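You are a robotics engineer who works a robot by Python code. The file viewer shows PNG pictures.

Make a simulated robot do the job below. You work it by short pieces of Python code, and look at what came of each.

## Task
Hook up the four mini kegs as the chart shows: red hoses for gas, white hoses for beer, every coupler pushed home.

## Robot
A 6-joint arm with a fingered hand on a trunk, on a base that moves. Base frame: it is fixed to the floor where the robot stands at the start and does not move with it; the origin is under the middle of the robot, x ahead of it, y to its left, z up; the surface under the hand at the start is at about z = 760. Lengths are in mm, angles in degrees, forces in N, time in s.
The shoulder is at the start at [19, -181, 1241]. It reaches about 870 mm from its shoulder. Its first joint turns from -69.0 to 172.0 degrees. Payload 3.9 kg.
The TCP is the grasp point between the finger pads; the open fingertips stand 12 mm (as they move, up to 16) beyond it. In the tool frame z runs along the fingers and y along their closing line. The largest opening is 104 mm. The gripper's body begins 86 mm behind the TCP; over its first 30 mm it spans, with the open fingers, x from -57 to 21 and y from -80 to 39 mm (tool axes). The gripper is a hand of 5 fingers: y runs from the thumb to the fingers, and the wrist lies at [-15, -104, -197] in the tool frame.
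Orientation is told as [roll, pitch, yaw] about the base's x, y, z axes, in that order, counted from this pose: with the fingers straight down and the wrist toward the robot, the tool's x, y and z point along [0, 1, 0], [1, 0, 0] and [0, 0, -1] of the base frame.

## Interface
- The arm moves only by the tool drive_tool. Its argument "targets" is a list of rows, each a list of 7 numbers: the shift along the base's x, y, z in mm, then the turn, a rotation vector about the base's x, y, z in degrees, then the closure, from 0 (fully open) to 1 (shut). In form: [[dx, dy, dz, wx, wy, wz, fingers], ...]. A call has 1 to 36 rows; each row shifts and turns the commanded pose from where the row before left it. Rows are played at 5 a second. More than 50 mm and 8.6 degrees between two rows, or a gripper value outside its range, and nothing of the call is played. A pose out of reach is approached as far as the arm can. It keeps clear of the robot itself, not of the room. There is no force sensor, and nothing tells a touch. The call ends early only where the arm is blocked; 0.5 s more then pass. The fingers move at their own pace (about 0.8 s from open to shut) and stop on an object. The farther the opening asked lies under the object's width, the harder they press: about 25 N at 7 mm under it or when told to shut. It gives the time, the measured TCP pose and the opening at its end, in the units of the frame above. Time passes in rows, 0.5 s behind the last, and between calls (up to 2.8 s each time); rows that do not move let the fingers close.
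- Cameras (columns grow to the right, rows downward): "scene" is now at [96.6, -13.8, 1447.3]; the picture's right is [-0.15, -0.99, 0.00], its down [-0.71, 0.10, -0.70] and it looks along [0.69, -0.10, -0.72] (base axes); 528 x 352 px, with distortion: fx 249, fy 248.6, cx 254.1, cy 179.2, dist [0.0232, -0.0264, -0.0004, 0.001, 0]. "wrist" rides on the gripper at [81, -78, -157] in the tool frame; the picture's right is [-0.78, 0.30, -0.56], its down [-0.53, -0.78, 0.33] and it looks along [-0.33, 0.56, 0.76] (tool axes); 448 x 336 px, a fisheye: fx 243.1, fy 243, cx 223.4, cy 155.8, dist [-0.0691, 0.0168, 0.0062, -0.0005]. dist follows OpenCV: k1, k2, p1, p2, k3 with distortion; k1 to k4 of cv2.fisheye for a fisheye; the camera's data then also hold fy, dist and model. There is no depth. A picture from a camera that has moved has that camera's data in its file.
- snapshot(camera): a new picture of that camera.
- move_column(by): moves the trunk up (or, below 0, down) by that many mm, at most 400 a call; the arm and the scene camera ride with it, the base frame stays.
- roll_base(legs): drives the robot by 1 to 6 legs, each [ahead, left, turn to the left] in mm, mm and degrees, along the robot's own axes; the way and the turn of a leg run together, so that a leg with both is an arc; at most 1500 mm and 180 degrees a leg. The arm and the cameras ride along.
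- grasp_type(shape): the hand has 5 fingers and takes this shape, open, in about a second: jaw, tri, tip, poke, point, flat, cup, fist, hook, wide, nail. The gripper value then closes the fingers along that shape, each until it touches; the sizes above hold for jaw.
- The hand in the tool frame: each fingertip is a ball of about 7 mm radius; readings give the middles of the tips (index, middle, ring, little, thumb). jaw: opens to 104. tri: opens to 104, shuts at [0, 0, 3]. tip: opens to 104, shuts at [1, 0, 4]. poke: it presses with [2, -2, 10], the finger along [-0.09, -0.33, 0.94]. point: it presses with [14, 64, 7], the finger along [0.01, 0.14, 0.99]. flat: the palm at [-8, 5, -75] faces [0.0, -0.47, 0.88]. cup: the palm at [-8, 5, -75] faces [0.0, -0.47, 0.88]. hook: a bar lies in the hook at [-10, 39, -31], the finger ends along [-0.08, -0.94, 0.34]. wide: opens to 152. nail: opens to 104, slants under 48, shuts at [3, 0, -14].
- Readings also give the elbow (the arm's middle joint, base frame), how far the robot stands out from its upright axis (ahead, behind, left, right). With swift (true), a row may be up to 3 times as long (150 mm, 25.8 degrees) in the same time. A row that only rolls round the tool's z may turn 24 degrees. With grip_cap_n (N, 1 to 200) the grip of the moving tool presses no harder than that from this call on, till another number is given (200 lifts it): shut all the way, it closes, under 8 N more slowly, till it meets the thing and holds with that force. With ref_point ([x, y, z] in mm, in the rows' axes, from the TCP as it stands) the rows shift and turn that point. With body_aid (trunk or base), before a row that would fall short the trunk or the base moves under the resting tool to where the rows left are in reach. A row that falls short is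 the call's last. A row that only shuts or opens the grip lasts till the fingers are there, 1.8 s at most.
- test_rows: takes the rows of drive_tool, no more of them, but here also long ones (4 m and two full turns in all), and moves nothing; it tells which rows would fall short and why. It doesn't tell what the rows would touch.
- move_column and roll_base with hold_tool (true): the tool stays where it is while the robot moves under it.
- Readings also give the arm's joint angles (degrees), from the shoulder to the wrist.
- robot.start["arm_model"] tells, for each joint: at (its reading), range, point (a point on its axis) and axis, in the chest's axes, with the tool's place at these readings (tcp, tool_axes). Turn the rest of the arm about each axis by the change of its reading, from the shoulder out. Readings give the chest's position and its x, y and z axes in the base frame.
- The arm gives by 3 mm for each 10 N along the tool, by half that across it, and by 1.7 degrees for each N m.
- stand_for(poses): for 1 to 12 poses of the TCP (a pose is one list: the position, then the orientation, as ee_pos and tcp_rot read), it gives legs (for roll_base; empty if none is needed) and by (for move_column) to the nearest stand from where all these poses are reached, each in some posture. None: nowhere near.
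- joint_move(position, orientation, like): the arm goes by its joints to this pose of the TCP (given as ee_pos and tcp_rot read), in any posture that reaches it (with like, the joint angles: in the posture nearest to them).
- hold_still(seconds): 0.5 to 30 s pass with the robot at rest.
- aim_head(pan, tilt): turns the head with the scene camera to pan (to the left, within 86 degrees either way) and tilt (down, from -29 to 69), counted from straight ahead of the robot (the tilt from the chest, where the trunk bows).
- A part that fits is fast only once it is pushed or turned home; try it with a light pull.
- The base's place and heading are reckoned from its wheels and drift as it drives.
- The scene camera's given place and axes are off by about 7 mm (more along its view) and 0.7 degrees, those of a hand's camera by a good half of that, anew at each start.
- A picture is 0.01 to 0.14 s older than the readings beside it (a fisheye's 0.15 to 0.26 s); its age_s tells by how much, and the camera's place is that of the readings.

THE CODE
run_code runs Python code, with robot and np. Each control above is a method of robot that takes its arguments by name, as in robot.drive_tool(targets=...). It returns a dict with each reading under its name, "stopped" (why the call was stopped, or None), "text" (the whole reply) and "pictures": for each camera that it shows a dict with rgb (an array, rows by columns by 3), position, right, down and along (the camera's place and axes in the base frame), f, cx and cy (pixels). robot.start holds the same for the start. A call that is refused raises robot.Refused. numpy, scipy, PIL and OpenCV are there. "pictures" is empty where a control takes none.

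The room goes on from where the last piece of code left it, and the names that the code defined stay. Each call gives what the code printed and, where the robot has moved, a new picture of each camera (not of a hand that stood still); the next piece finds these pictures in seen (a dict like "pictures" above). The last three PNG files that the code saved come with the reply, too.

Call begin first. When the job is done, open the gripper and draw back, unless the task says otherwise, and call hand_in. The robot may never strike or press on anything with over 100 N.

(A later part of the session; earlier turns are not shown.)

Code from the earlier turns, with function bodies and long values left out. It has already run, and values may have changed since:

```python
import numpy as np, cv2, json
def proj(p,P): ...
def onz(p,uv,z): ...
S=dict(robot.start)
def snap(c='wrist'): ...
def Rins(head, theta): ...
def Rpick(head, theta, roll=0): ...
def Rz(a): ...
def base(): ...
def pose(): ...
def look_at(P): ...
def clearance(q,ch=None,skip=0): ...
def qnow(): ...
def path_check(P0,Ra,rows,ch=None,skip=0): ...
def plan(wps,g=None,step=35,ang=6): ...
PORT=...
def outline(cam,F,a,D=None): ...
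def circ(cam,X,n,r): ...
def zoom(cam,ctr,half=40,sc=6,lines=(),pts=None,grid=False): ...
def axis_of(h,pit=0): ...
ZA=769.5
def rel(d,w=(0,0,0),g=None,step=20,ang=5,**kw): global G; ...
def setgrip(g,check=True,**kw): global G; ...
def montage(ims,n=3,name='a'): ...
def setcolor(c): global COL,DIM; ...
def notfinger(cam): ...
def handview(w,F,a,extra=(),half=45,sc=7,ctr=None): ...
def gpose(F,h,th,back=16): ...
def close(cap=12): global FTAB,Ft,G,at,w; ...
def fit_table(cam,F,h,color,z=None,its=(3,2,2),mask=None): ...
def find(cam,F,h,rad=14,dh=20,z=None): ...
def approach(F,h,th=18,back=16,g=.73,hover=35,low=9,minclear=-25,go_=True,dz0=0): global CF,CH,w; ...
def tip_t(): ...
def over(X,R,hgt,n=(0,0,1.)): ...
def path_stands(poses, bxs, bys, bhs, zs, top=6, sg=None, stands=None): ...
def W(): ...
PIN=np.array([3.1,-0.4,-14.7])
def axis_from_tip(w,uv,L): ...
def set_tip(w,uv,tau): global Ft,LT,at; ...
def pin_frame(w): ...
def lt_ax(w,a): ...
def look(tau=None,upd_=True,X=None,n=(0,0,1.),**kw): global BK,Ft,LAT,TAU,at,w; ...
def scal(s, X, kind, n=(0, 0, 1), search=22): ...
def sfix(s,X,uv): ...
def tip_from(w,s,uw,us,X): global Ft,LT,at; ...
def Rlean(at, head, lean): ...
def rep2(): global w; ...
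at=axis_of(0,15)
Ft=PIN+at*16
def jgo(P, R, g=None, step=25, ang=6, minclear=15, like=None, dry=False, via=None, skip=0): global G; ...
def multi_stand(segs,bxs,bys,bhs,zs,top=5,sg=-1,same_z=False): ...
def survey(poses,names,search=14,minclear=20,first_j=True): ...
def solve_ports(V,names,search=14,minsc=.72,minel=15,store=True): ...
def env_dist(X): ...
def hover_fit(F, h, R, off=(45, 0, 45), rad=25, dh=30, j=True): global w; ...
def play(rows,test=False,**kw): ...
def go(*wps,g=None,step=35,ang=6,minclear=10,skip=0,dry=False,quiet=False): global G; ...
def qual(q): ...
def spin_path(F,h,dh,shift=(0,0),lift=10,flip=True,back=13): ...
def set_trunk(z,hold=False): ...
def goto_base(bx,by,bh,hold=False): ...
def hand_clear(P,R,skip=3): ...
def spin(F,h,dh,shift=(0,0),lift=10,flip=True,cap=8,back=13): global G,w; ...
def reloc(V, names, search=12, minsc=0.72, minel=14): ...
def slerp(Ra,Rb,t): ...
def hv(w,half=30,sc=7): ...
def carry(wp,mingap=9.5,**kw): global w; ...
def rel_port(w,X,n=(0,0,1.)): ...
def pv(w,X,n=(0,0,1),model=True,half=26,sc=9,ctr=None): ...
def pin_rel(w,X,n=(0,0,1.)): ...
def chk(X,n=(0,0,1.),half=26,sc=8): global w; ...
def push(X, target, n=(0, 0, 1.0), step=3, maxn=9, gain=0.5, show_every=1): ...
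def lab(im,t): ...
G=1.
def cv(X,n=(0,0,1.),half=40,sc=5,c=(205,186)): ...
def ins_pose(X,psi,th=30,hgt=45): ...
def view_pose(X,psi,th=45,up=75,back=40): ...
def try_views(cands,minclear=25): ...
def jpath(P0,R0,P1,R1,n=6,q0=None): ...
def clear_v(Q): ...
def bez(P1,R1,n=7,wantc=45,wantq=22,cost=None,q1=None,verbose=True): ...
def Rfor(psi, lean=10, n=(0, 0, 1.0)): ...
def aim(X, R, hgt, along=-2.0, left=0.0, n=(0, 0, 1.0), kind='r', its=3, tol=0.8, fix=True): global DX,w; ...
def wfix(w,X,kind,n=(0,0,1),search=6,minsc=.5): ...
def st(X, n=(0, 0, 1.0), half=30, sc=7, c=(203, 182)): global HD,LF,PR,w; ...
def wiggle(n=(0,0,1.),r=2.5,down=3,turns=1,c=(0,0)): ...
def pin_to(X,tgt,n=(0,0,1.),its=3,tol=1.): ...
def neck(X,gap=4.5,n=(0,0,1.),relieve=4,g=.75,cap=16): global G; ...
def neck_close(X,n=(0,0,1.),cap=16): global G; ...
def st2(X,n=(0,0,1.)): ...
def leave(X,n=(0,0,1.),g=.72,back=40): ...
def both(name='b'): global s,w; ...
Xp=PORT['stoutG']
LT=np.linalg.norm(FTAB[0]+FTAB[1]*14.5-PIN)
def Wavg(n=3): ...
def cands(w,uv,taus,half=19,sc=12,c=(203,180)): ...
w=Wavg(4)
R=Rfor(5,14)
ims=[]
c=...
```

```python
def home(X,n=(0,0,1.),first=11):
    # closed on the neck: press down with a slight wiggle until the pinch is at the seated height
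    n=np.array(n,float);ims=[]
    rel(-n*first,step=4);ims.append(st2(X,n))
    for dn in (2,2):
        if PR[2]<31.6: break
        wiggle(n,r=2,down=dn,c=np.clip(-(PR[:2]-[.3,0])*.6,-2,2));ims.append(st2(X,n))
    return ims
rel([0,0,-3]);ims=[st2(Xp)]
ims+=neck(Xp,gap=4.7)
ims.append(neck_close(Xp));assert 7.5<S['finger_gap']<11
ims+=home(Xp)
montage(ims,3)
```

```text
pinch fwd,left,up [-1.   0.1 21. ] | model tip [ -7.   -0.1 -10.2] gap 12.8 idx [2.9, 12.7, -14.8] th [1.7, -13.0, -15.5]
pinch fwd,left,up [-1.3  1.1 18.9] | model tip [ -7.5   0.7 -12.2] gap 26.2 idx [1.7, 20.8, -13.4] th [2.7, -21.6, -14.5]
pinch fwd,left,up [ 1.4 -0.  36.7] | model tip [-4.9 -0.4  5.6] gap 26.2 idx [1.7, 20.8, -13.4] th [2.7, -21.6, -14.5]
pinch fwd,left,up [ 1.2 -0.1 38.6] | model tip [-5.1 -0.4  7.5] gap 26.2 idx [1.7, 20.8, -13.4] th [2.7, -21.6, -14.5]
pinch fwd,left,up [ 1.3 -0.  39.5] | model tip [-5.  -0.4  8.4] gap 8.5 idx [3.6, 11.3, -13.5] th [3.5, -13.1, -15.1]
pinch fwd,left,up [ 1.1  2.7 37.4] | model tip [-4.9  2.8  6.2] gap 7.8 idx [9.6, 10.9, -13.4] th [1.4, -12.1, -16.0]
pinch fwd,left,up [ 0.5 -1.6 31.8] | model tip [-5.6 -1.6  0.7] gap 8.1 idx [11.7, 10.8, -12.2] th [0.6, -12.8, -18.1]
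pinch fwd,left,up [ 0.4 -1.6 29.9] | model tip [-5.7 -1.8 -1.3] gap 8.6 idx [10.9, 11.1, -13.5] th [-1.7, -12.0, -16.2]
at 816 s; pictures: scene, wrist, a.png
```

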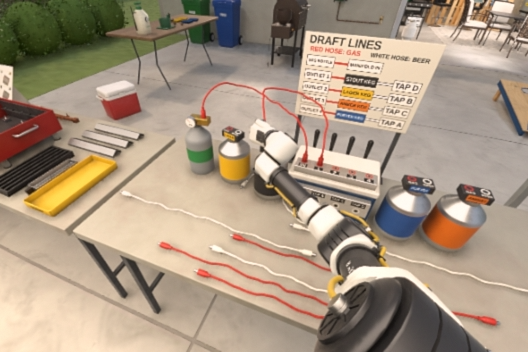

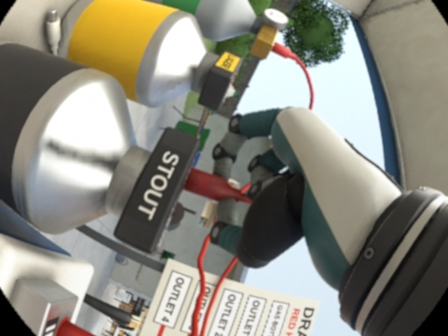

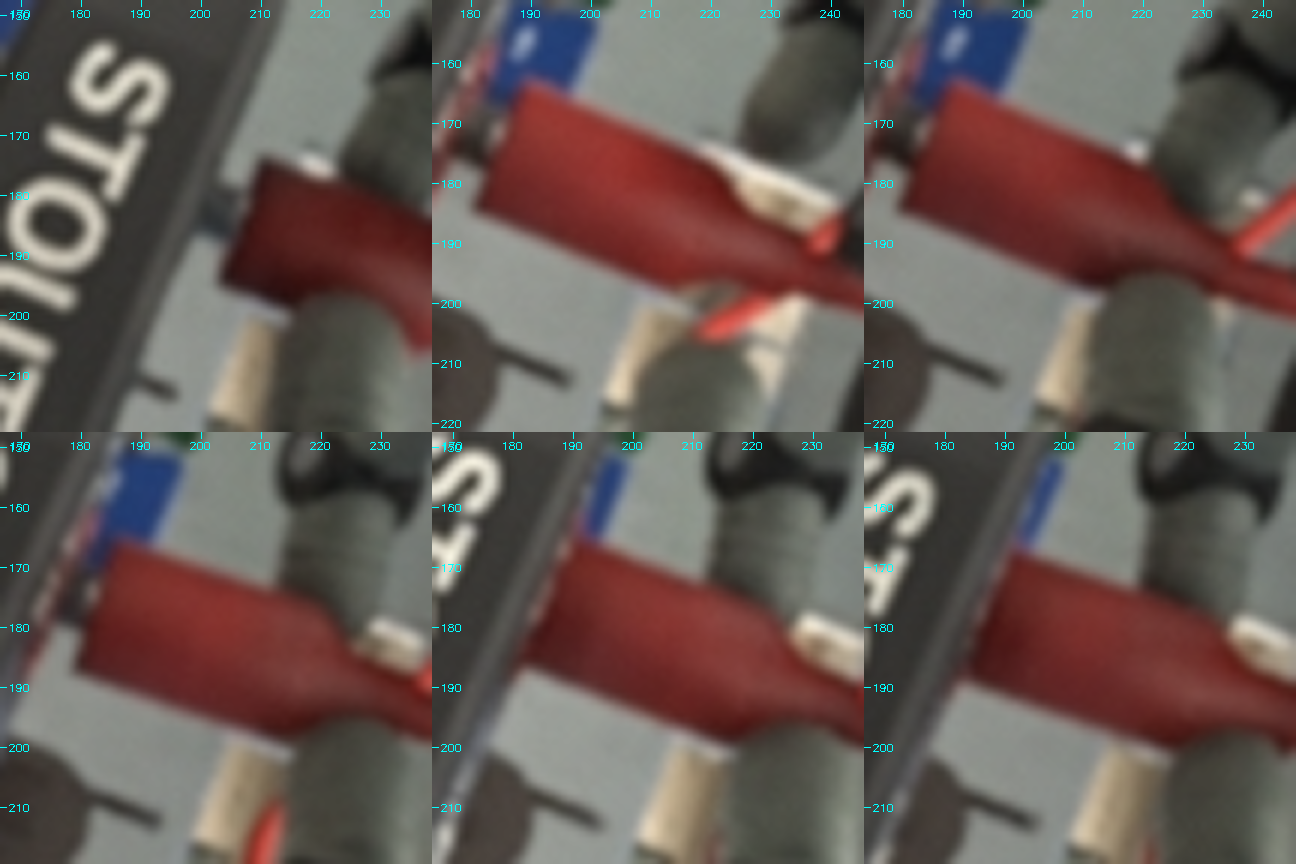

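```python
ims=[leave(Xp)]
rel(-pose()[1][:,2]*90+[-20,0,0],step=20)
montage(ims,1)
```

```text
at 823 s; pictures: scene, wrist, a.png
```

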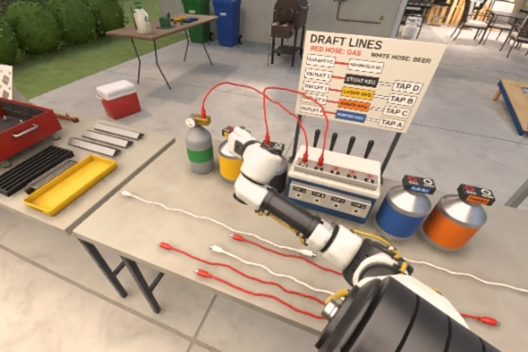

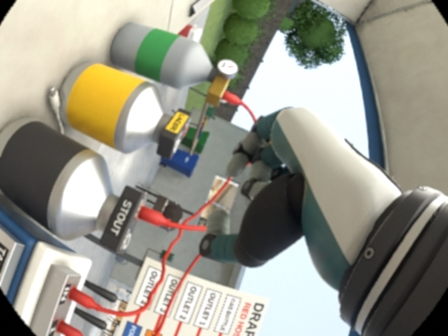

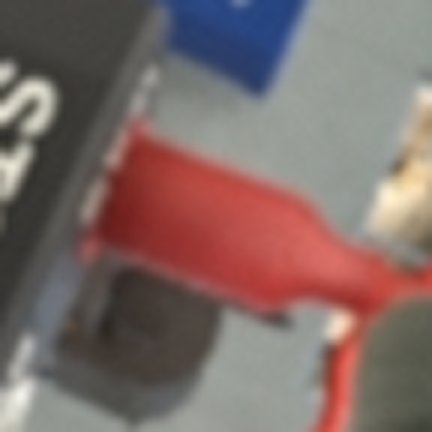

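```python
F=np.array([528,-616,ZA]);h=-85
Pg,Rg=gpose(F,h,15)
segs=[[(Pg+[0,0,50],Rg),(Pg,Rg)],[ins_pose(PORT['o2'],20,26,80),ins_pose(PORT['o2'],20,26,10)]]
r=multi_stand(segs,[20,60,100,140,180],[-600,-550,-500,-450,-400],[45,52,60,68,75],[1280,1340],top=8,same_z=True)
```

```text
21 (20, -500, 68, 1340) [(21, 1340, [-24, 57, 0, 84, 83, -95, -122]), (24, 1340, [13, 59, 0, 63, 93, -24, -113])]
21 (20, -400, 60, 1340) [(21, 1340, [-25, 58, 0, 81, 79, -97, -132]), (23, 1340, [14, 60, 0, 63, 106, -30, -126])]
20 (180, -500, 60, 1280) [(20, 1280, [-40, 64, 0, 125, 83, -87, -95]), (23, 1280, [-7, 57, 0, 107, 25, -26, -40])]
19 (140, -500, 60, 1280) [(19, 1280, [-37, 67, 0, 118, 87, -87, -100]), (23, 1280, [0, 56, 0, 100, 39, -26, -55])]
18 (60, -550, 68, 1340) [(18, 1340, [-21, 51, 0, 92, 78, -99, -113]), (21, 1340, [12, 52, 0, 73, 65, -23, -89])]
18 (60, -450, 60, 1340) [(18, 1340, [-24, 54, 0, 92, 76, -99, -122]), (24, 1340, [9, 56, 0, 77, 81, -24, -101])]
18 (20, -550, 68, 1280) [(18, 1280, [-25, 68, 0, 95, 94, -93, -113]), (28, 1280, [22, 57, 0, 68, 72, -30, -95])]
18 (180, -400, 52, 1340) [(18, 1340, [-37, 49, 0, 111, 67, -98, -114]), (18, 1340, [-10, 54, 0, 104, 44, -19, -64])]
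at 823 s; pictures: none, as the robot has not moved
```

```python
rel([-110,-30,0],step=30)
goto_base(165,-500,60);set_trunk(1300)
look_at([700,-350,800])
V=try_views([view_pose(PORT['o3'],-20,40,75,70),view_pose(PORT['o3'],0,35,80,70),view_pose(PORT['o3'],15,30,90,70)])
man=['o2','o3','o4']
x=reloc(V,man+['stoutB'])
pts=solve_ports(V,man,store=False)
P,R=pose();rel([-70,0,0],step=30)
F=np.array([530,-616,ZA]);h=-85
R=Rpick(h,15);WP=bez(F-R@np.array([45,0,45.]),R,n=5,wantc=70,verbose=False)
go(*WP,step=35,ang=7)
w=W();F,h,rms,wm=find(w,F,h,25,20);print(F,h,rms,wm)
montage([zoom(w,proj(w,F)[0],44,5,outline(w,F,axis_of(h)))],1)
```

```text
base [160.5, -502.7, 59.8] None []
trunk 1300.4 None []
skip view {'ok': False, 'at': array([ 812., -354., 1025.]), 'q': array([-27.,  71.,   0., 115.,  -6., -35.,  14.]), 'e': np.float64(7.742071488936785)}
reloc [-3.21 -0.87  0.81 -0.24] n 6 rms 0.18 ['o2', 'o3', 'o4']
o2 [ 857.6 -297.1  948.3] moved [-1.  -0.6  0.5] n 2 rms 0.09
o3 [ 863.4 -350.3  948.4] moved [-0.8 -0.2  0.3] n 2 rms 0.09
o4 [ 868.9 -403.4  948.7] moved [-1.2  0.3  0.5] n 2 rms 0.09
bez clear 47.0 qual 11.0
go 19 {'ok': True, 'margin': 6, 'clear': (47, 'table', 2), 'dq': 7, 'q': [-23, 43, 0, 115, 71, -109, -99]}
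[ 527.63697909 -622.76046233  769.5       ] -82.3809654790654 0.20978982131646376 1.0
at 843 s; pictures: scene, wrist, a.png
```

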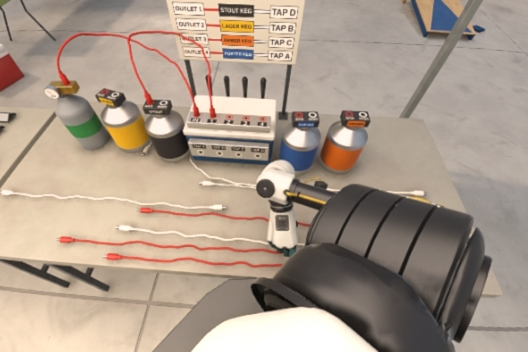

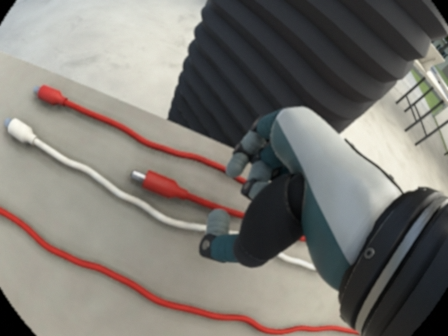

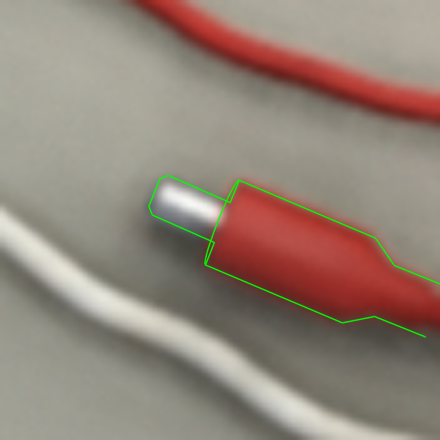

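```python
def local(cam,uvs,F,h,z=764.5):
    P=onz(cam,uvs,z);a=axis_of(h);l=np.cross([0,0,1.],a)
    return np.c_[(P-F)@a,(P-F)@l].round(1)
print(local(w,[(135,201),(150,211),(165,220),(185,225),(200,227)],F,h))
print(local(w,[(150,143),(180,155),(205,162)],F,h))
montage([zoom(w,(170,190),55,6,(),[(135,201),(150,211),(165,220),(185,225),(200,227),(150,143),(180,155),(205,162)],True)],1)
```

```text
[[  0.6  22.3]
 [-15.2  25.4]
 [-30.5  27.9]
 [-48.7  25.5]
 [-62.3  22.3]]
[[ 10.7 -38.1]
 [-21.8 -39. ]
 [-47.7 -42.7]]
at 843 s; pictures: a.png
```

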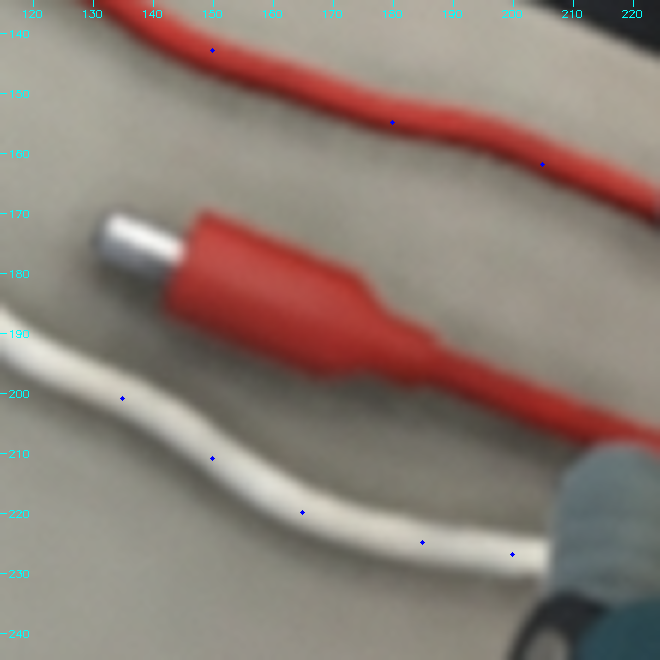

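```python
set_trunk(1340,hold=False)
ims,ok=approach(F,h,th=15,back=17,g=.78,hover=28,dz0=.5)
print(ok)
if ok: ims.append(close(14))
montage(ims,4)
Xp=PORT['o2']
WP=bez(*ins_pose(Xp+[-25,-10,0],20,28,70),n=7)
```

```text
trunk 1339.4 None []
go 3 {'ok': True, 'margin': 7, 'clear': (27, 'table', 2), 'dq': 5, 'q': [-26, 37, 0, 106, 61, -106, -113]}
  fit [ 527.1 -622.8  769.5] -81.6 0.12 0.78 [ 523.5 -608.1  782. ]
  fit [ 527.7 -622.7  769.5] -81.0 0.2 0.66 [ 525.2 -607.3  762.9]
  down [ 527.3 -622.6  769.5] -81.6 0.19 rest [-0.7 -0.5 -2.2] [ 0.   0.  -0.5]
False
bez clear 27.0 qual 13.0
   [ 596. -537.  805.] x [-0.01 -1.    0.07] z [ 0.29 -0.07 -0.95] [-25, 44, 0, 111, 58, -90, -106] 45.0 [30.]
   [ 637. -472.  850.] x [-0.13 -0.98 -0.14] z [ 0.44  0.07 -0.9 ] [-24, 51, 0, 117, 58, -77, -95] 84.0 [32.]
   [ 674. -418.  889.] x [-0.24 -0.91 -0.34] z [ 0.55  0.16 -0.82] [-22, 54, 0, 119, 54, -66, -85] 109.0 [30.]
   [ 716. -376.  923.] x [-0.33 -0.79 -0.52] z [ 0.64  0.21 -0.74] [-19, 55, 0, 118, 49, -56, -76] 74.0 [30.]
   [ 763. -345.  955.] x [-0.4  -0.61 -0.68] z [ 0.72  0.24 -0.65] [-15, 53, 0, 114, 42, -47, -69] 50.0 [31.]
   [ 808. -321.  984.] x [-0.44 -0.4  -0.81] z [ 0.79  0.27 -0.56] [-11, 50, 0, 108, 36, -36, -61] 44.0 [34.]
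   [ 847. -301. 1014.] x [-0.44 -0.16 -0.88] z [ 0.83  0.3  -0.47] [-6, 47, 0, 101, 30, -25, -54] 62.0 [25.]
at 850 s; pictures: scene, wrist, a.png
```

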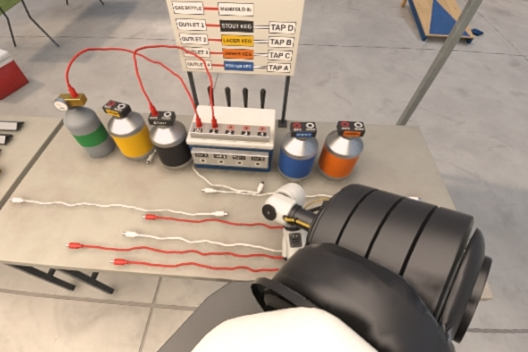

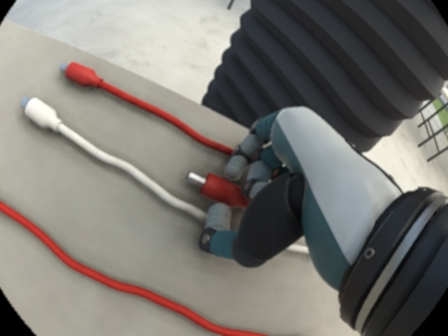

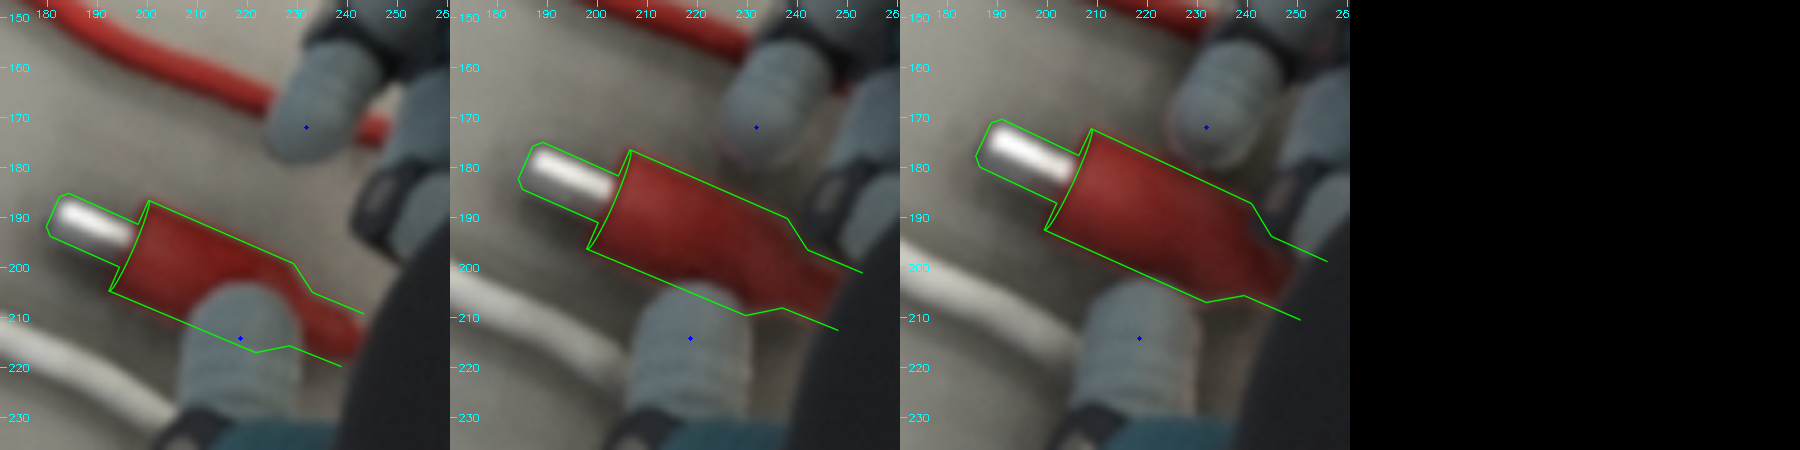

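```python
setgrip(.82,check=False,grip_cap_n=6);rel([0,0,-1.5]);print(pose()[0],S['finger_gap'])
def close(cap=14,gs=(0.8,0.86,0.92,.95,.95)):
    global G,w,Ft,at,FTAB,LT
    play([[0,0,0,0,0,0,g] for g in gs if g>G],grip_cap_n=cap);G=.95
    w=W();F,h,rms,wm=fit_table(w,CF,CH,COL,its=(4,3,2,2),mask=notfinger(w))
    Ft=w['R'].T@(F-w['P']);at=w['R'].T@axis_of(h);FTAB=(Ft.copy(),at.copy());LT=np.linalg.norm(tip_t()-PIN)
    print('  closed',Ft.round(1),at.round(3),round(rms,2),'L',round(LT,1),[S['fingertips'][j] for j in (0,4)],S['finger_gap'])
    return handview(w,F,axis_of(h),sc=5)
montage([close(14)],1)
```

```text
[ 525.8 -606.4  756.1] 18.7
  closed [19.2  0.6 -9.8] [ 0.966 -0.004  0.257] 0.15 L 31.4 [[3.4, 13.2, -14.3], [3.0, -12.8, -16.7]] 13.3
at 853 s; pictures: scene, wrist, a.png
```

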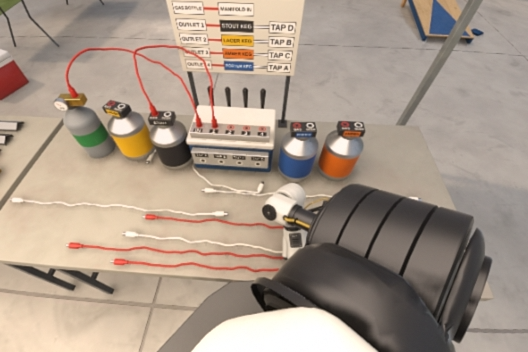

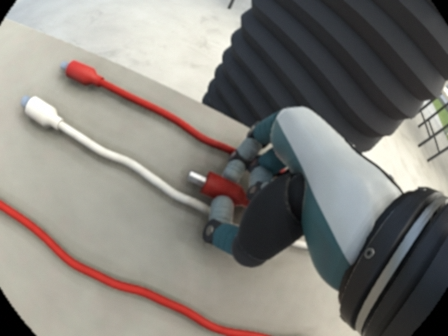

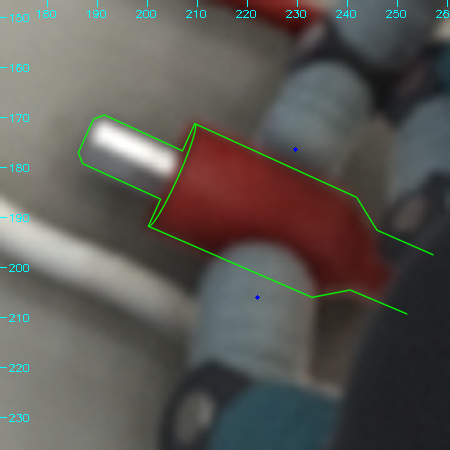

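```python
rel([4,0,22],step=10)
ims=carry(WP[:3]);montage(ims,4)
```

```text
[ 597. -537.  804.] 12.8 [[3.4, 13.2, -14.3], [1.7, -13.0, -16.5]]
[ 637. -471.  851.] 12.8 [[3.4, 13.2, -14.3], [1.7, -13.0, -16.5]]
[ 675. -418.  887.] 12.7 [[3.4, 13.2, -14.3], [1.7, -13.0, -16.5]]
at 862 s; pictures: scene, wrist, a.png
```

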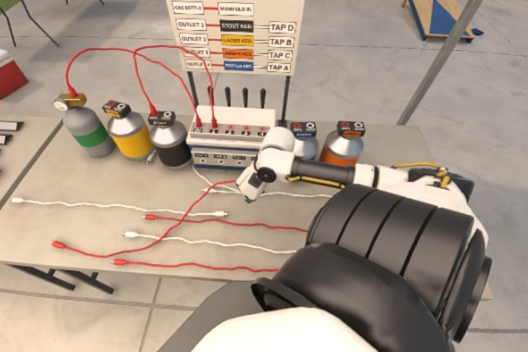

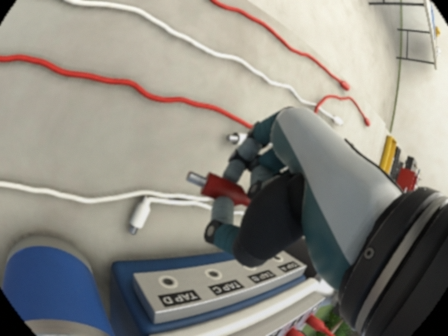

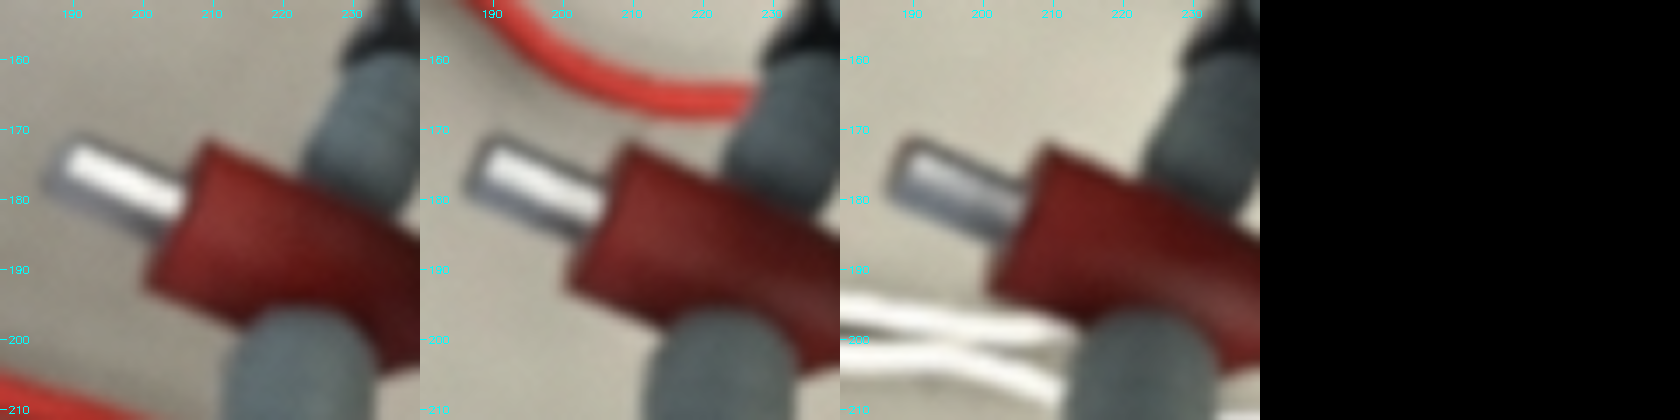

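```python
ims=carry(WP[3:6])
set_trunk(1270,hold=True)
ims+=carry(WP[6:])
w=Wavg(3)
Fw=w['P']+w['R']@Ft;aw=w['R']@at
ims.append(zoom(w,(210,182),30,7,list(outline(w,Fw,aw))+[circ(w,Fw,aw,8.3)],None,True))
montage(ims[-3:],3)
```

```text
[ 715. -375.  922.] 12.7 [[3.4, 13.2, -14.3], [3.6, -13.2, -15.8]]
[ 762. -344.  954.] 12.6 [[2.8, 13.1, -14.5], [3.6, -13.2, -15.8]]
[ 809. -321.  985.] 12.4 [[2.7, 12.8, -13.8], [3.6, -13.2, -15.8]]
trunk 1272.0 None []
[ 847. -300. 1013.] 12.3 [[2.7, 12.8, -13.8], [2.5, -12.8, -15.4]]
at 879 s; pictures: scene, wrist, a.png
```

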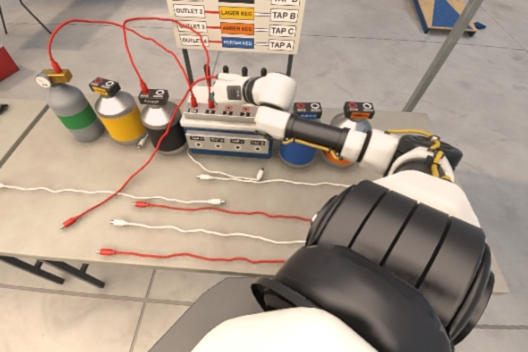

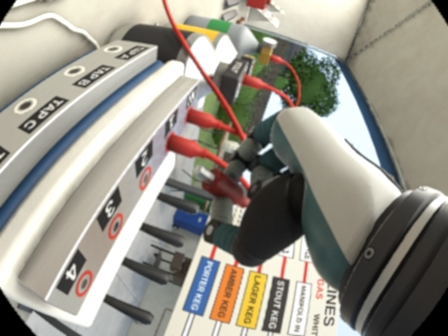

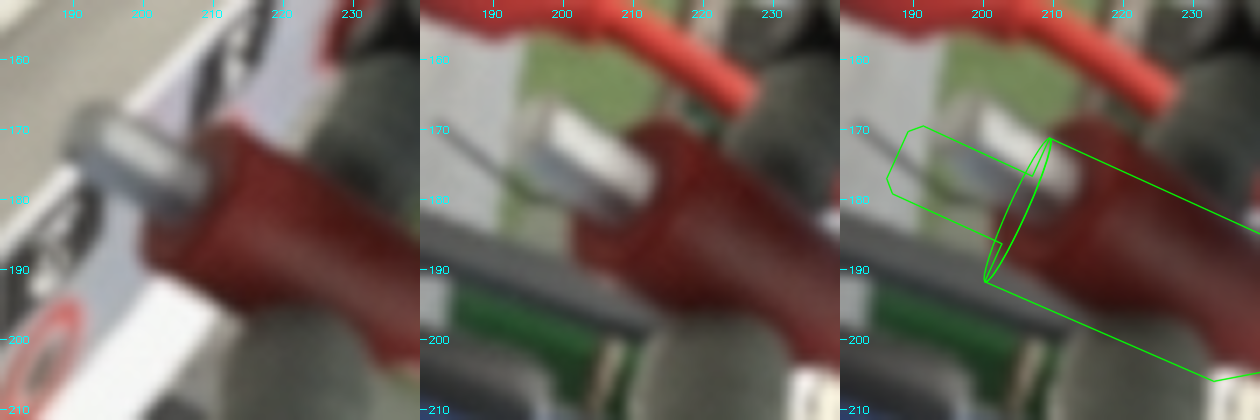

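```python
a_,y_,p_,d_=axis_from_tip(w,(196.3,168.6),31.4);print(y_,p_,d_)
ims=cands(w,(196.3,168.6),(25,35),c=(207,178))
mu=(PORT['o1']-PORT['o4']);mu/=np.linalg.norm(mu);mf=np.cross(mu,[0,0,1.]);print(mf)
L=[proj(w,np.array([PORT['o2']+mf*b+mu*t+[0,0,dz] for t in np.linspace(-140,20,12)])) for b,dz in ((16,0),(-32,0),(-32,-17))]
ims.append(cv2.resize(zoom(w,(105,235),76,3,L),(456,456)))
montage(ims,4)
```

```text
-1.5 -14.4 241.0
L 30.1 yaw 1.0 pitch -10.4
L 33.3 yaw -4.5 pitch -18.9
[ 0.99438034  0.10578618 -0.        ]
at 879 s; pictures: a.png
```

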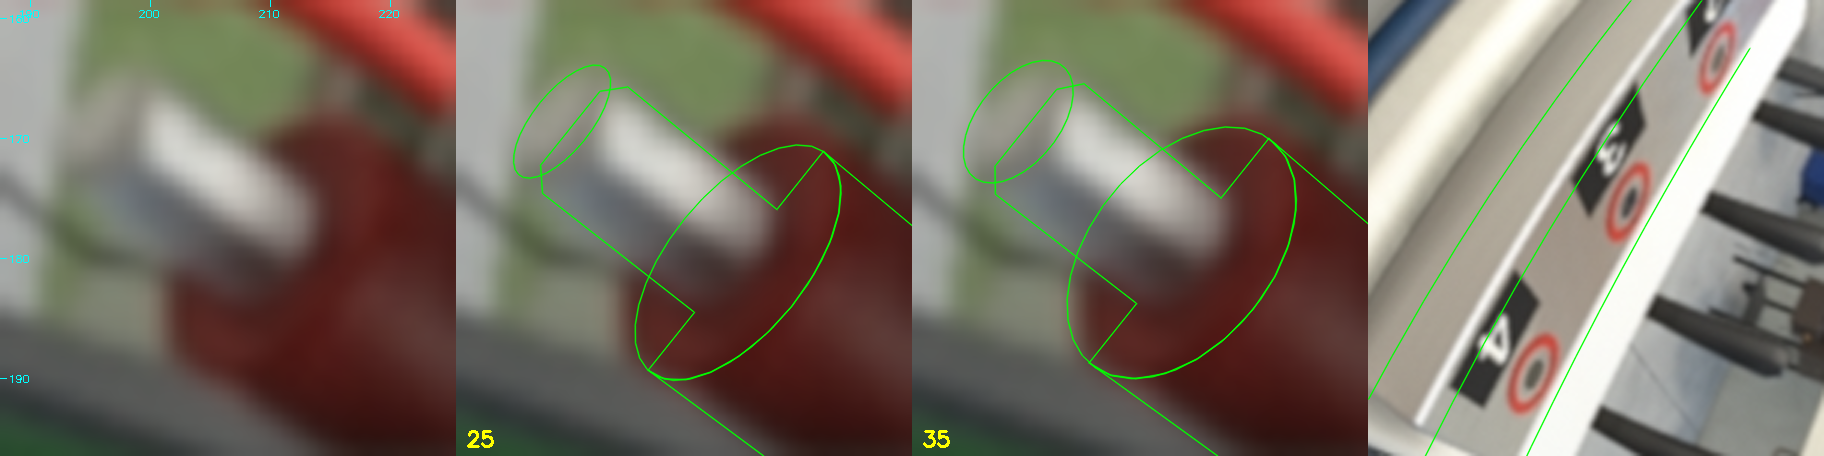

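```python
set_tip(w,(196.5,168.8),31)
Xe=(PORT['o3']+PORT['o4'])/2+mf*14
R=Rins(14,28)
go((over(Xe+mf*9,R,30),R),step=12,ang=3,skip=3,minclear=0)
DX=wfix(W(),PORT['o4'],'r')['P']-pose()[0]
ims=[st(Xe)]
rel(over(Xe+mf*9,R,-6)-w['P'],step=8);ims.append(st(Xe))
montage(ims,2)
```

```text
L 31.6 yaw -2.2 pitch -15.5
go 9 {'ok': True, 'margin': 37, 'clear': (39, 'porter', 13), 'dq': 3, 'q': [-16, 69, 0, 94, 17, -10, -19]}
   wrist ring [130.4 164.4] 0.89 [-0.3 -0.  -0.7]
pinch fwd,left,up [33.1  3.4 54.1] | model tip [11.4  2.1 31.1] gap 12.4 idx [2.7, 12.8, -13.8] th [2.4, -12.9, -15.7]
pinch fwd,left,up [28.6 -1.9 15.9] | model tip [ 7.  -3.3 -7.1] gap 12.2 idx [5.0, 13.0, -13.4] th [2.4, -12.6, -15.0]
at 888 s; pictures: scene, wrist, a.png
```

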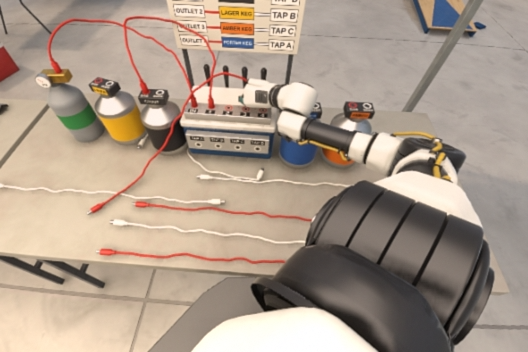

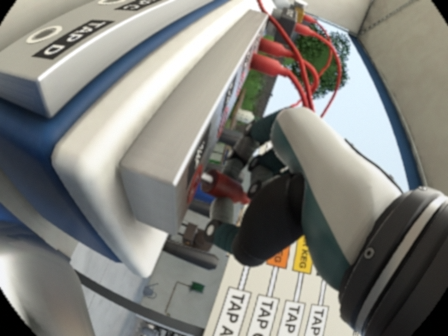

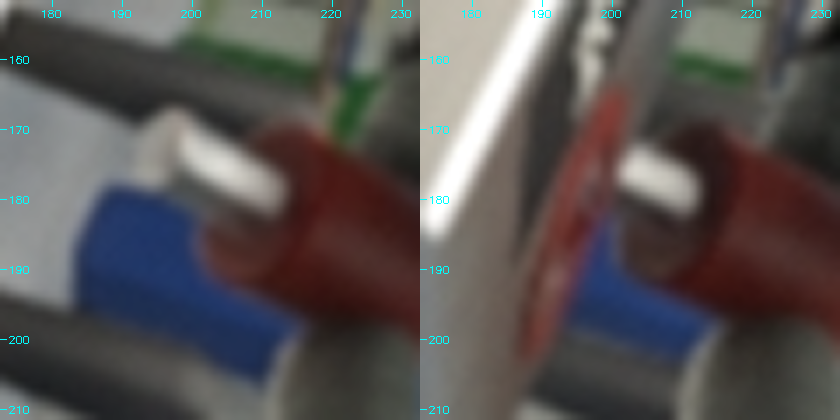

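```python
ims=[]
for b,u in ((10,2),(9,4),(6,2)):
    rel(-HD*b+[0,0,u],step=4);ims.append(st(Xe))
print(qnow())
montage(ims,3)
```

```text
pinch fwd,left,up [18.  -2.3 18.8] | model tip [-3.6 -3.6 -4.2] gap 10.2 idx [5.0, 11.8, -13.9] th [3.3, -11.1, -15.1]
pinch fwd,left,up [ 9.8 -2.  20.8] | model tip [-11.8  -3.4  -2.1] gap 8.6 idx [3.5, 11.2, -13.9] th [2.1, -12.3, -14.6]
Traceback (most recent call last):
  File "code175", line 3, in <module>
    rel(-HD*b+[0,0,u],step=4);ims.append(st(Xe))
    ~~~^^^^^^^^^^^^^^^^^^^^^^
  File "code28", line 18, in rel
    return play([list(d/n)+list(w/n)+[G]]*n,**kw)
  File "code103", line 11, in play
    assert not bad,bad
           ^^^^^^^
AssertionError: ["out of reach, approached as far as the arm can: row 1 (row 1: the arm can't take that pose from this posture; short by 4.0 mm and 0.0 degrees)"]
at 892 s; pictures: scene, wrist
```

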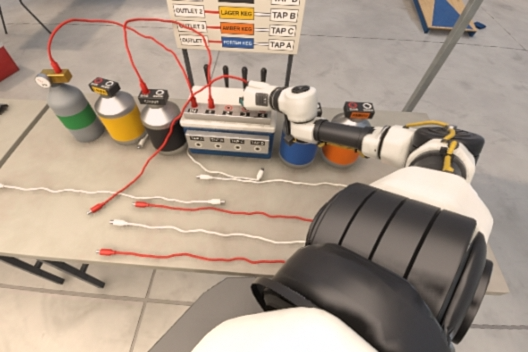

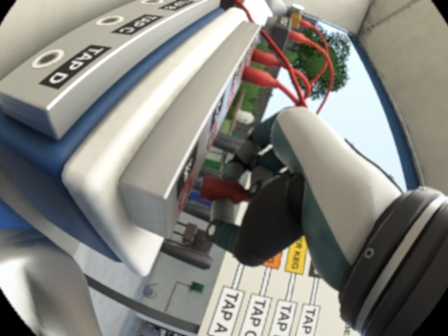

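```python
ims.append(st(Xe));print(qnow(),clearance(qnow()),S['elbow'])
montage(ims,3)
```

```text
pinch fwd,left,up [ 9.2 -1.1 21.7] | model tip [-12.4  -2.5  -1.4] gap 8.6 idx [3.5, 11.2, -13.9] th [1.4, -12.0, -13.8]
[-20.2  67.    0.   89.8 -16.4  -5.2  12.6] (16, 'box', 3) [578.2, -751.4, 1140.1]
at 893 s; pictures: scene, wrist, a.png
```

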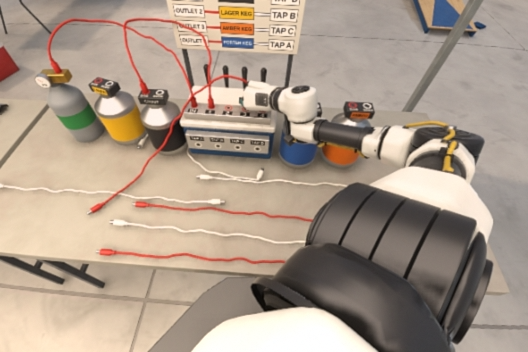

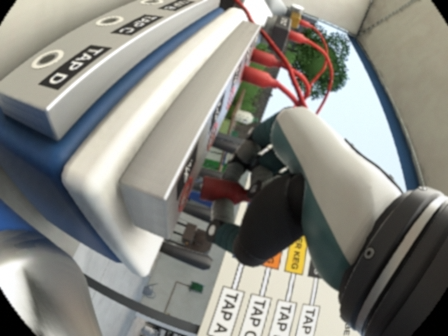

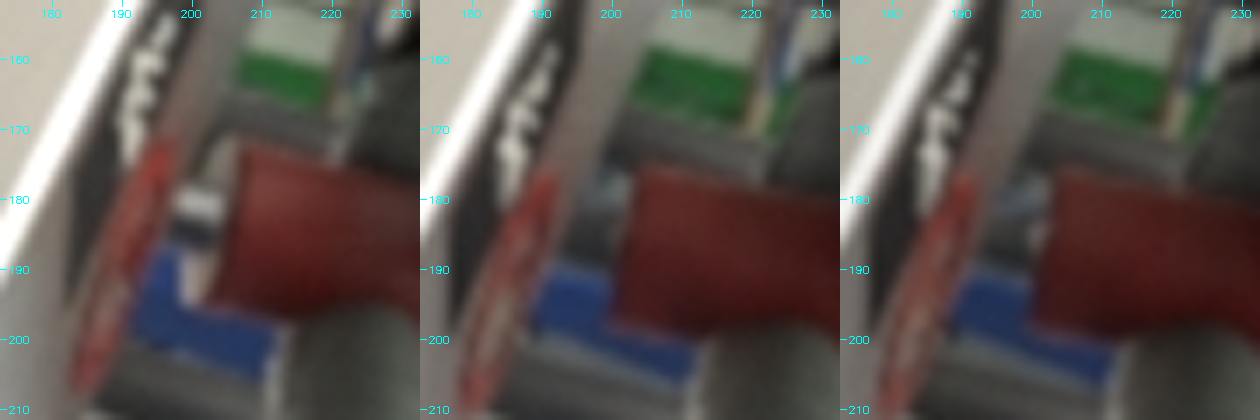

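```python
rel(HD*4+[0,0,14],step=3);ims=[st(Xe)];print(qnow())
rel([0,0,22],step=5);ims.append(st(Xe));print(qnow())
montage(ims,3)
```

```text
Traceback (most recent call last):
  File "code177", line 1, in <module>
    rel(HD*4+[0,0,14],step=3);ims=[st(Xe)];print(qnow())
    ~~~^^^^^^^^^^^^^^^^^^^^^^
  File "code28", line 18, in rel
    return play([list(d/n)+list(w/n)+[G]]*n,**kw)
  File "code103", line 11, in play
    assert not bad,bad
           ^^^^^^^
AssertionError: ["out of reach, approached as far as the arm can: row 4 (row 4: the arm can't take that pose from this posture; short by 4.0 mm and 0.0 degrees)"]
at 894 s; pictures: scene, wrist
```

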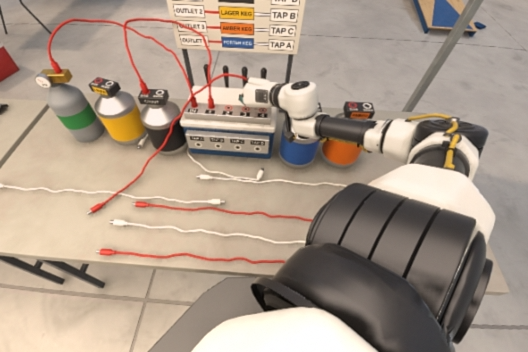

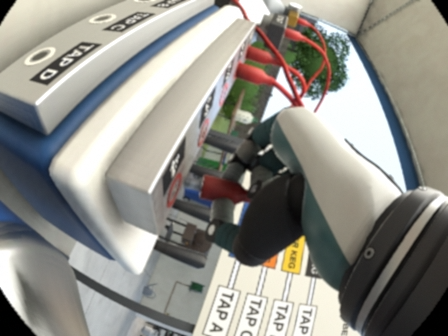

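```python
im=st(Xe);print(qnow());P,R=pose()
for name,P1,R1 in [('up',P+[0,0,25],R),('up,th+8',P+[0,0,25],Rins(14,36)),('up,psi+8',P+[0,0,25],Rins(22,28)),('up,psi+8,th+6',P+[0,0,25],Rins(22,34)),('up,left',P+[0,25,25],R),('up,left,psi',P+[0,25,25],Rins(20,30))]:
    rows=plan([(P1,R1)],step=6,ang=1.5);pc=path_check(P,R,rows)
    print(name,pc.get('q'),pc['ok'],robot.test_rows(targets=[[float(x) for x in r] for r in rows])['text'].split('\n')[0][:120])
montage([im],1)
```

```text
pinch fwd,left,up [11.4 -0.3 29.6] | model tip [-10.4  -1.7   6.8] gap 8.3 idx [3.5, 11.2, -13.9] th [2.2, -11.4, -14.7]
[-21.   69.3   0.   89.6 -17.5  -4.8  16.5]
up [-22.  74.   0.  89. -27.  -4.  31.] False would fall short: row 2, 4 (row 2: the arm can't take that pose from this posture; short by 7.0 mm and 0.0 degrees; the 
up,th+8 [-25.  82.   0.  85. -35.   3.  52.] False would fall short: row 4 (row 4: the arm can't take that pose from this posture; short by 5.0 mm and 1.0 degrees; the las
up,psi+8 [-21.  72.   0.  86. -23.   3.  23.] False would fall short: row 1, 2 (row 1: the arm can't take that pose from this posture; short by 3.0 mm and 1.0 degrees; the 
up,psi+8,th+6 [-24.  77.   0.  86. -14.   5.  21.] False would fall short: row 2, 4 (row 2: the arm can't take that pose from this posture; short by 4.0 mm and 1.0 degrees; the 
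up,left [-12, 65, 0, 98, 21, -18, -25] True every row is in reach
up,left,psi [-16, 72, 0, 98, 37, -11, -36] True every row is in reach
at 894 s; pictures: scene, wrist, a.png
```

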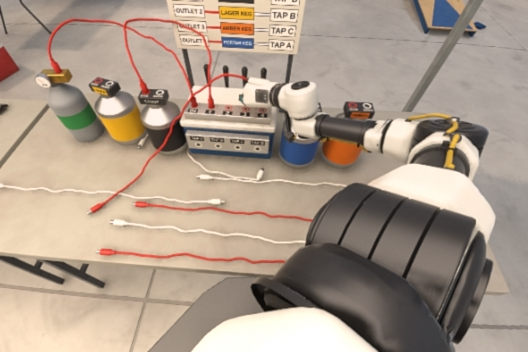

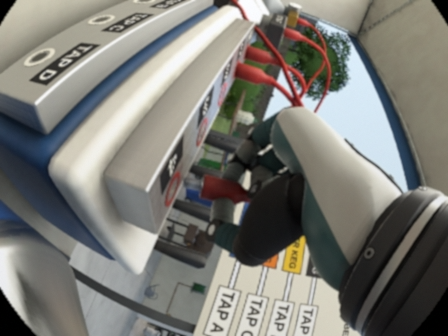

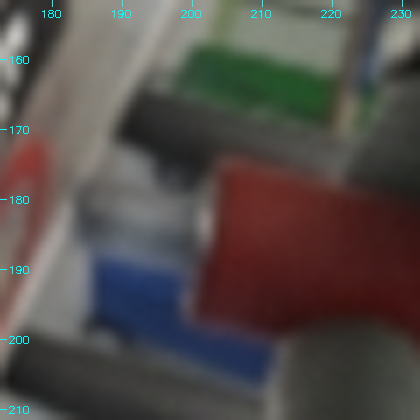

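```python
go((P+[0,25,25],R),step=6,ang=1.5,minclear=0,skip=3)
for z in (1272,1220,1170): path_stands([ins_pose(Xp,20,28,60),ins_pose(Xp,20,28,10)],0,0,0,0,sg=-1,stands=[base()+(z,) if isinstance(base(),tuple) else tuple(base())+(z,)])
go(ins_pose(Xp+[5,-8,0],18,28,58),step=8,ang=2,minclear=0,skip=3)
w=Wavg(3);print(S['finger_gap'],S['fingertips'])
montage([hv(w)],1)
```

```text
go 6 {'ok': True, 'margin': 46, 'clear': (25, 'box', 3), 'dq': 25, 'q': [-12, 65, 0, 98, 21, -18, -25]}
(26, (np.float64(160.5), np.float64(-502.7), np.float64(59.8), 1272), [-2, 55, 0, 103, 35, -28, -50], [-1, 48, 0, 98, 36, -26, -60])
(18, (np.float64(160.5), np.float64(-502.7), np.float64(59.8), 1272), [0, 64, 0, 84, -98, 19, 88], [1, 55, 0, 78, -91, 18, 72])
(17, (np.float64(160.5), np.float64(-502.7), np.float64(59.8), 1220), [-6, 69, 0, 108, 30, -25, -32], [-3, 58, 0, 104, 33, -26, -45])
start unreachable
go 7 {'ok': True, 'margin': 41, 'clear': (47, 'box', 3), 'dq': 6, 'q': [-3, 56, 0, 103, 31, -28, -46]}
8.4 [[3.5, 11.2, -13.9], [-7.6, -1.3, -58.4], [-24.6, -3.8, -66.3], [-37.2, -6.3, -71.2], [2.2, -11.4, -14.7]]
at 901 s; pictures: scene, wrist, a.png
```

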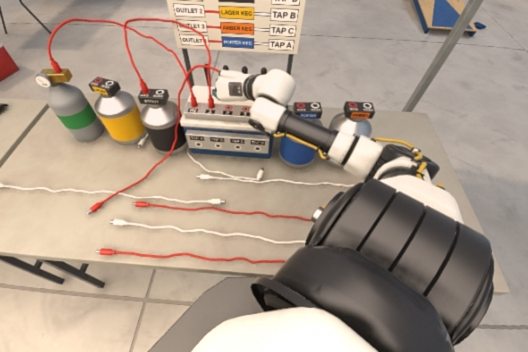

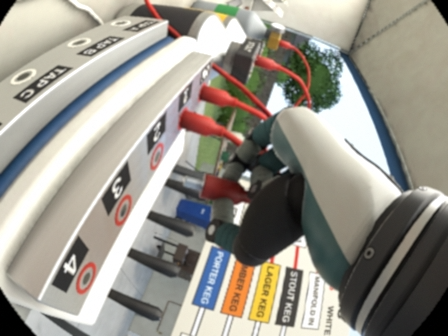

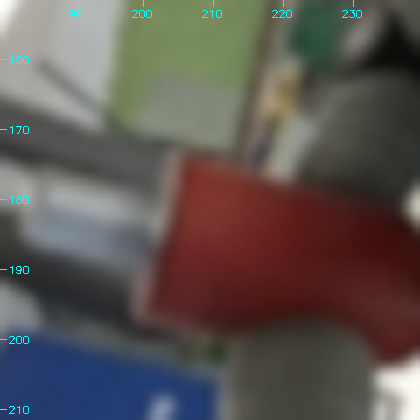

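```python
def Savg(n=4):
    s=dict(snap('scene'));s['rgb']=np.mean([s['rgb']]+[snap('scene')['rgb'] for i in range(n-1)],0).astype(np.uint8);return s
set_tip(w,(183.5,181.5),2)
s=Savg();T=w['P']+w['R']@tip_t()
montage([zoom(s,proj(s,T)[0],24,14,[circ(s,PORT[k],(0,0,1),11.5) for k in man],[proj(s,T)[0]],True),zoom(s,proj(s,T)[0],24,14)],2)
```

```text
L 31.7 yaw -10.4 pitch 19.0
at 901 s; pictures: a.png
```

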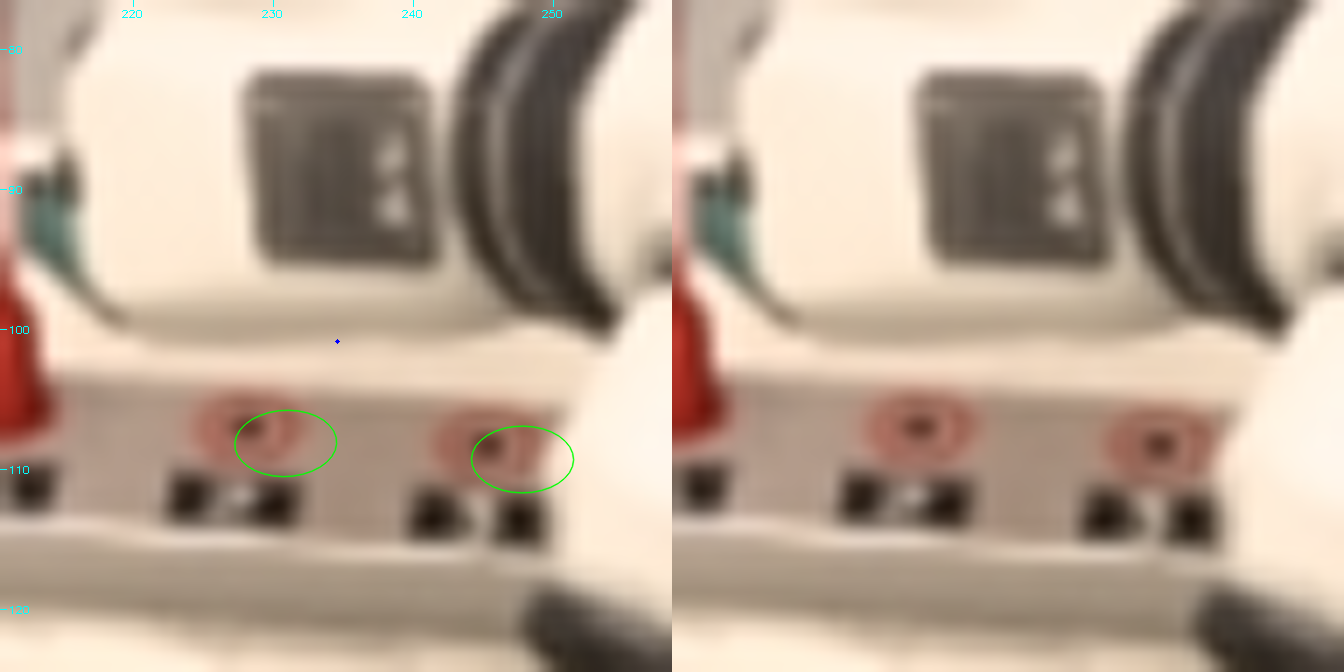

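```python
R=Rins(20,30)@Rz(5)
go((over(Xp,R,24),R),step=8,ang=2,skip=3,minclear=0)
aim(Xp,R,16,along=-1,its=1)
im=aim(Xp,R,7,along=-1,fix=False)
rel_port(w,Xp);print(qnow(),S['finger_gap']);montage([im],1)
```

```text
go 3 {'ok': True, 'margin': 41, 'clear': (47, 'box', 5), 'dq': 2, 'q': [0, 53, 0, 102, 35, -28, -48]}
   wrist ring [152.5 172.7] 0.84 [0.2 0.1 0.8]
   tip err fwd -0.5 left 0.4 up -8.8
   wrist ring [163.2 176.7] 0.81 [0.2 0.1 0.8]
   tip err fwd -0.2 left -0.2 up 0.1
   tip err fwd -0.2 left -0.2 up -9.0
   tip err fwd -0.2 left -0.5 up -0.0
tip: along -0.6 left 0.7 height 7.0 | lean along -12 left -0 | pinch along 5.9 left 0.9 height 38.0
[ -1.1  51.4   0.  100.6  34.  -26.  -48.7] 8.4
at 905 s; pictures: scene, wrist, a.png
```

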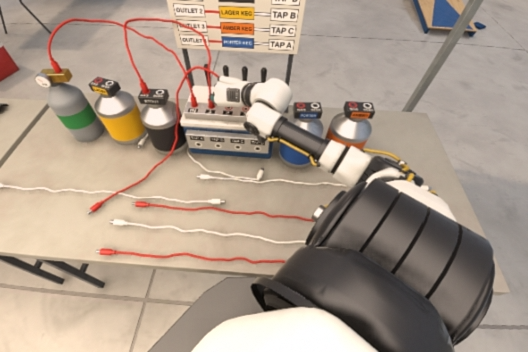

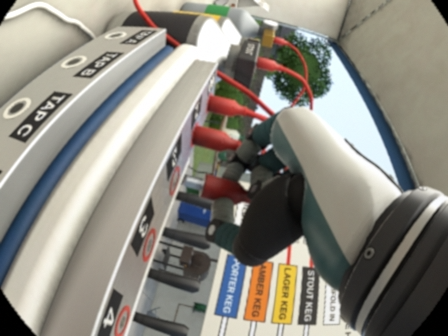

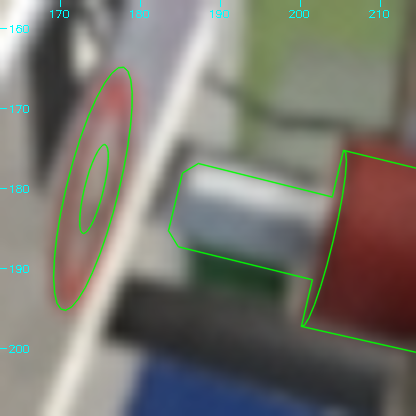

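```python
ims=[]
for dz in (8,3):
    rel([0,0,-dz],step=3);ims.append(st(Xp))
montage(ims,2)
```

```text
pinch fwd,left,up [ 5.4  2.9 30.9] | model tip [-0.5  0.3 -0.1] gap 8.6 idx [3.5, 11.2, -13.9] th [2.2, -11.4, -14.7]
pinch fwd,left,up [ 5.   2.9 30.2] | model tip [-0.8  0.4 -0.8] gap 8.5 idx [3.5, 11.2, -13.9] th [1.4, -11.9, -14.9]
at 908 s; pictures: scene, wrist, a.png
```

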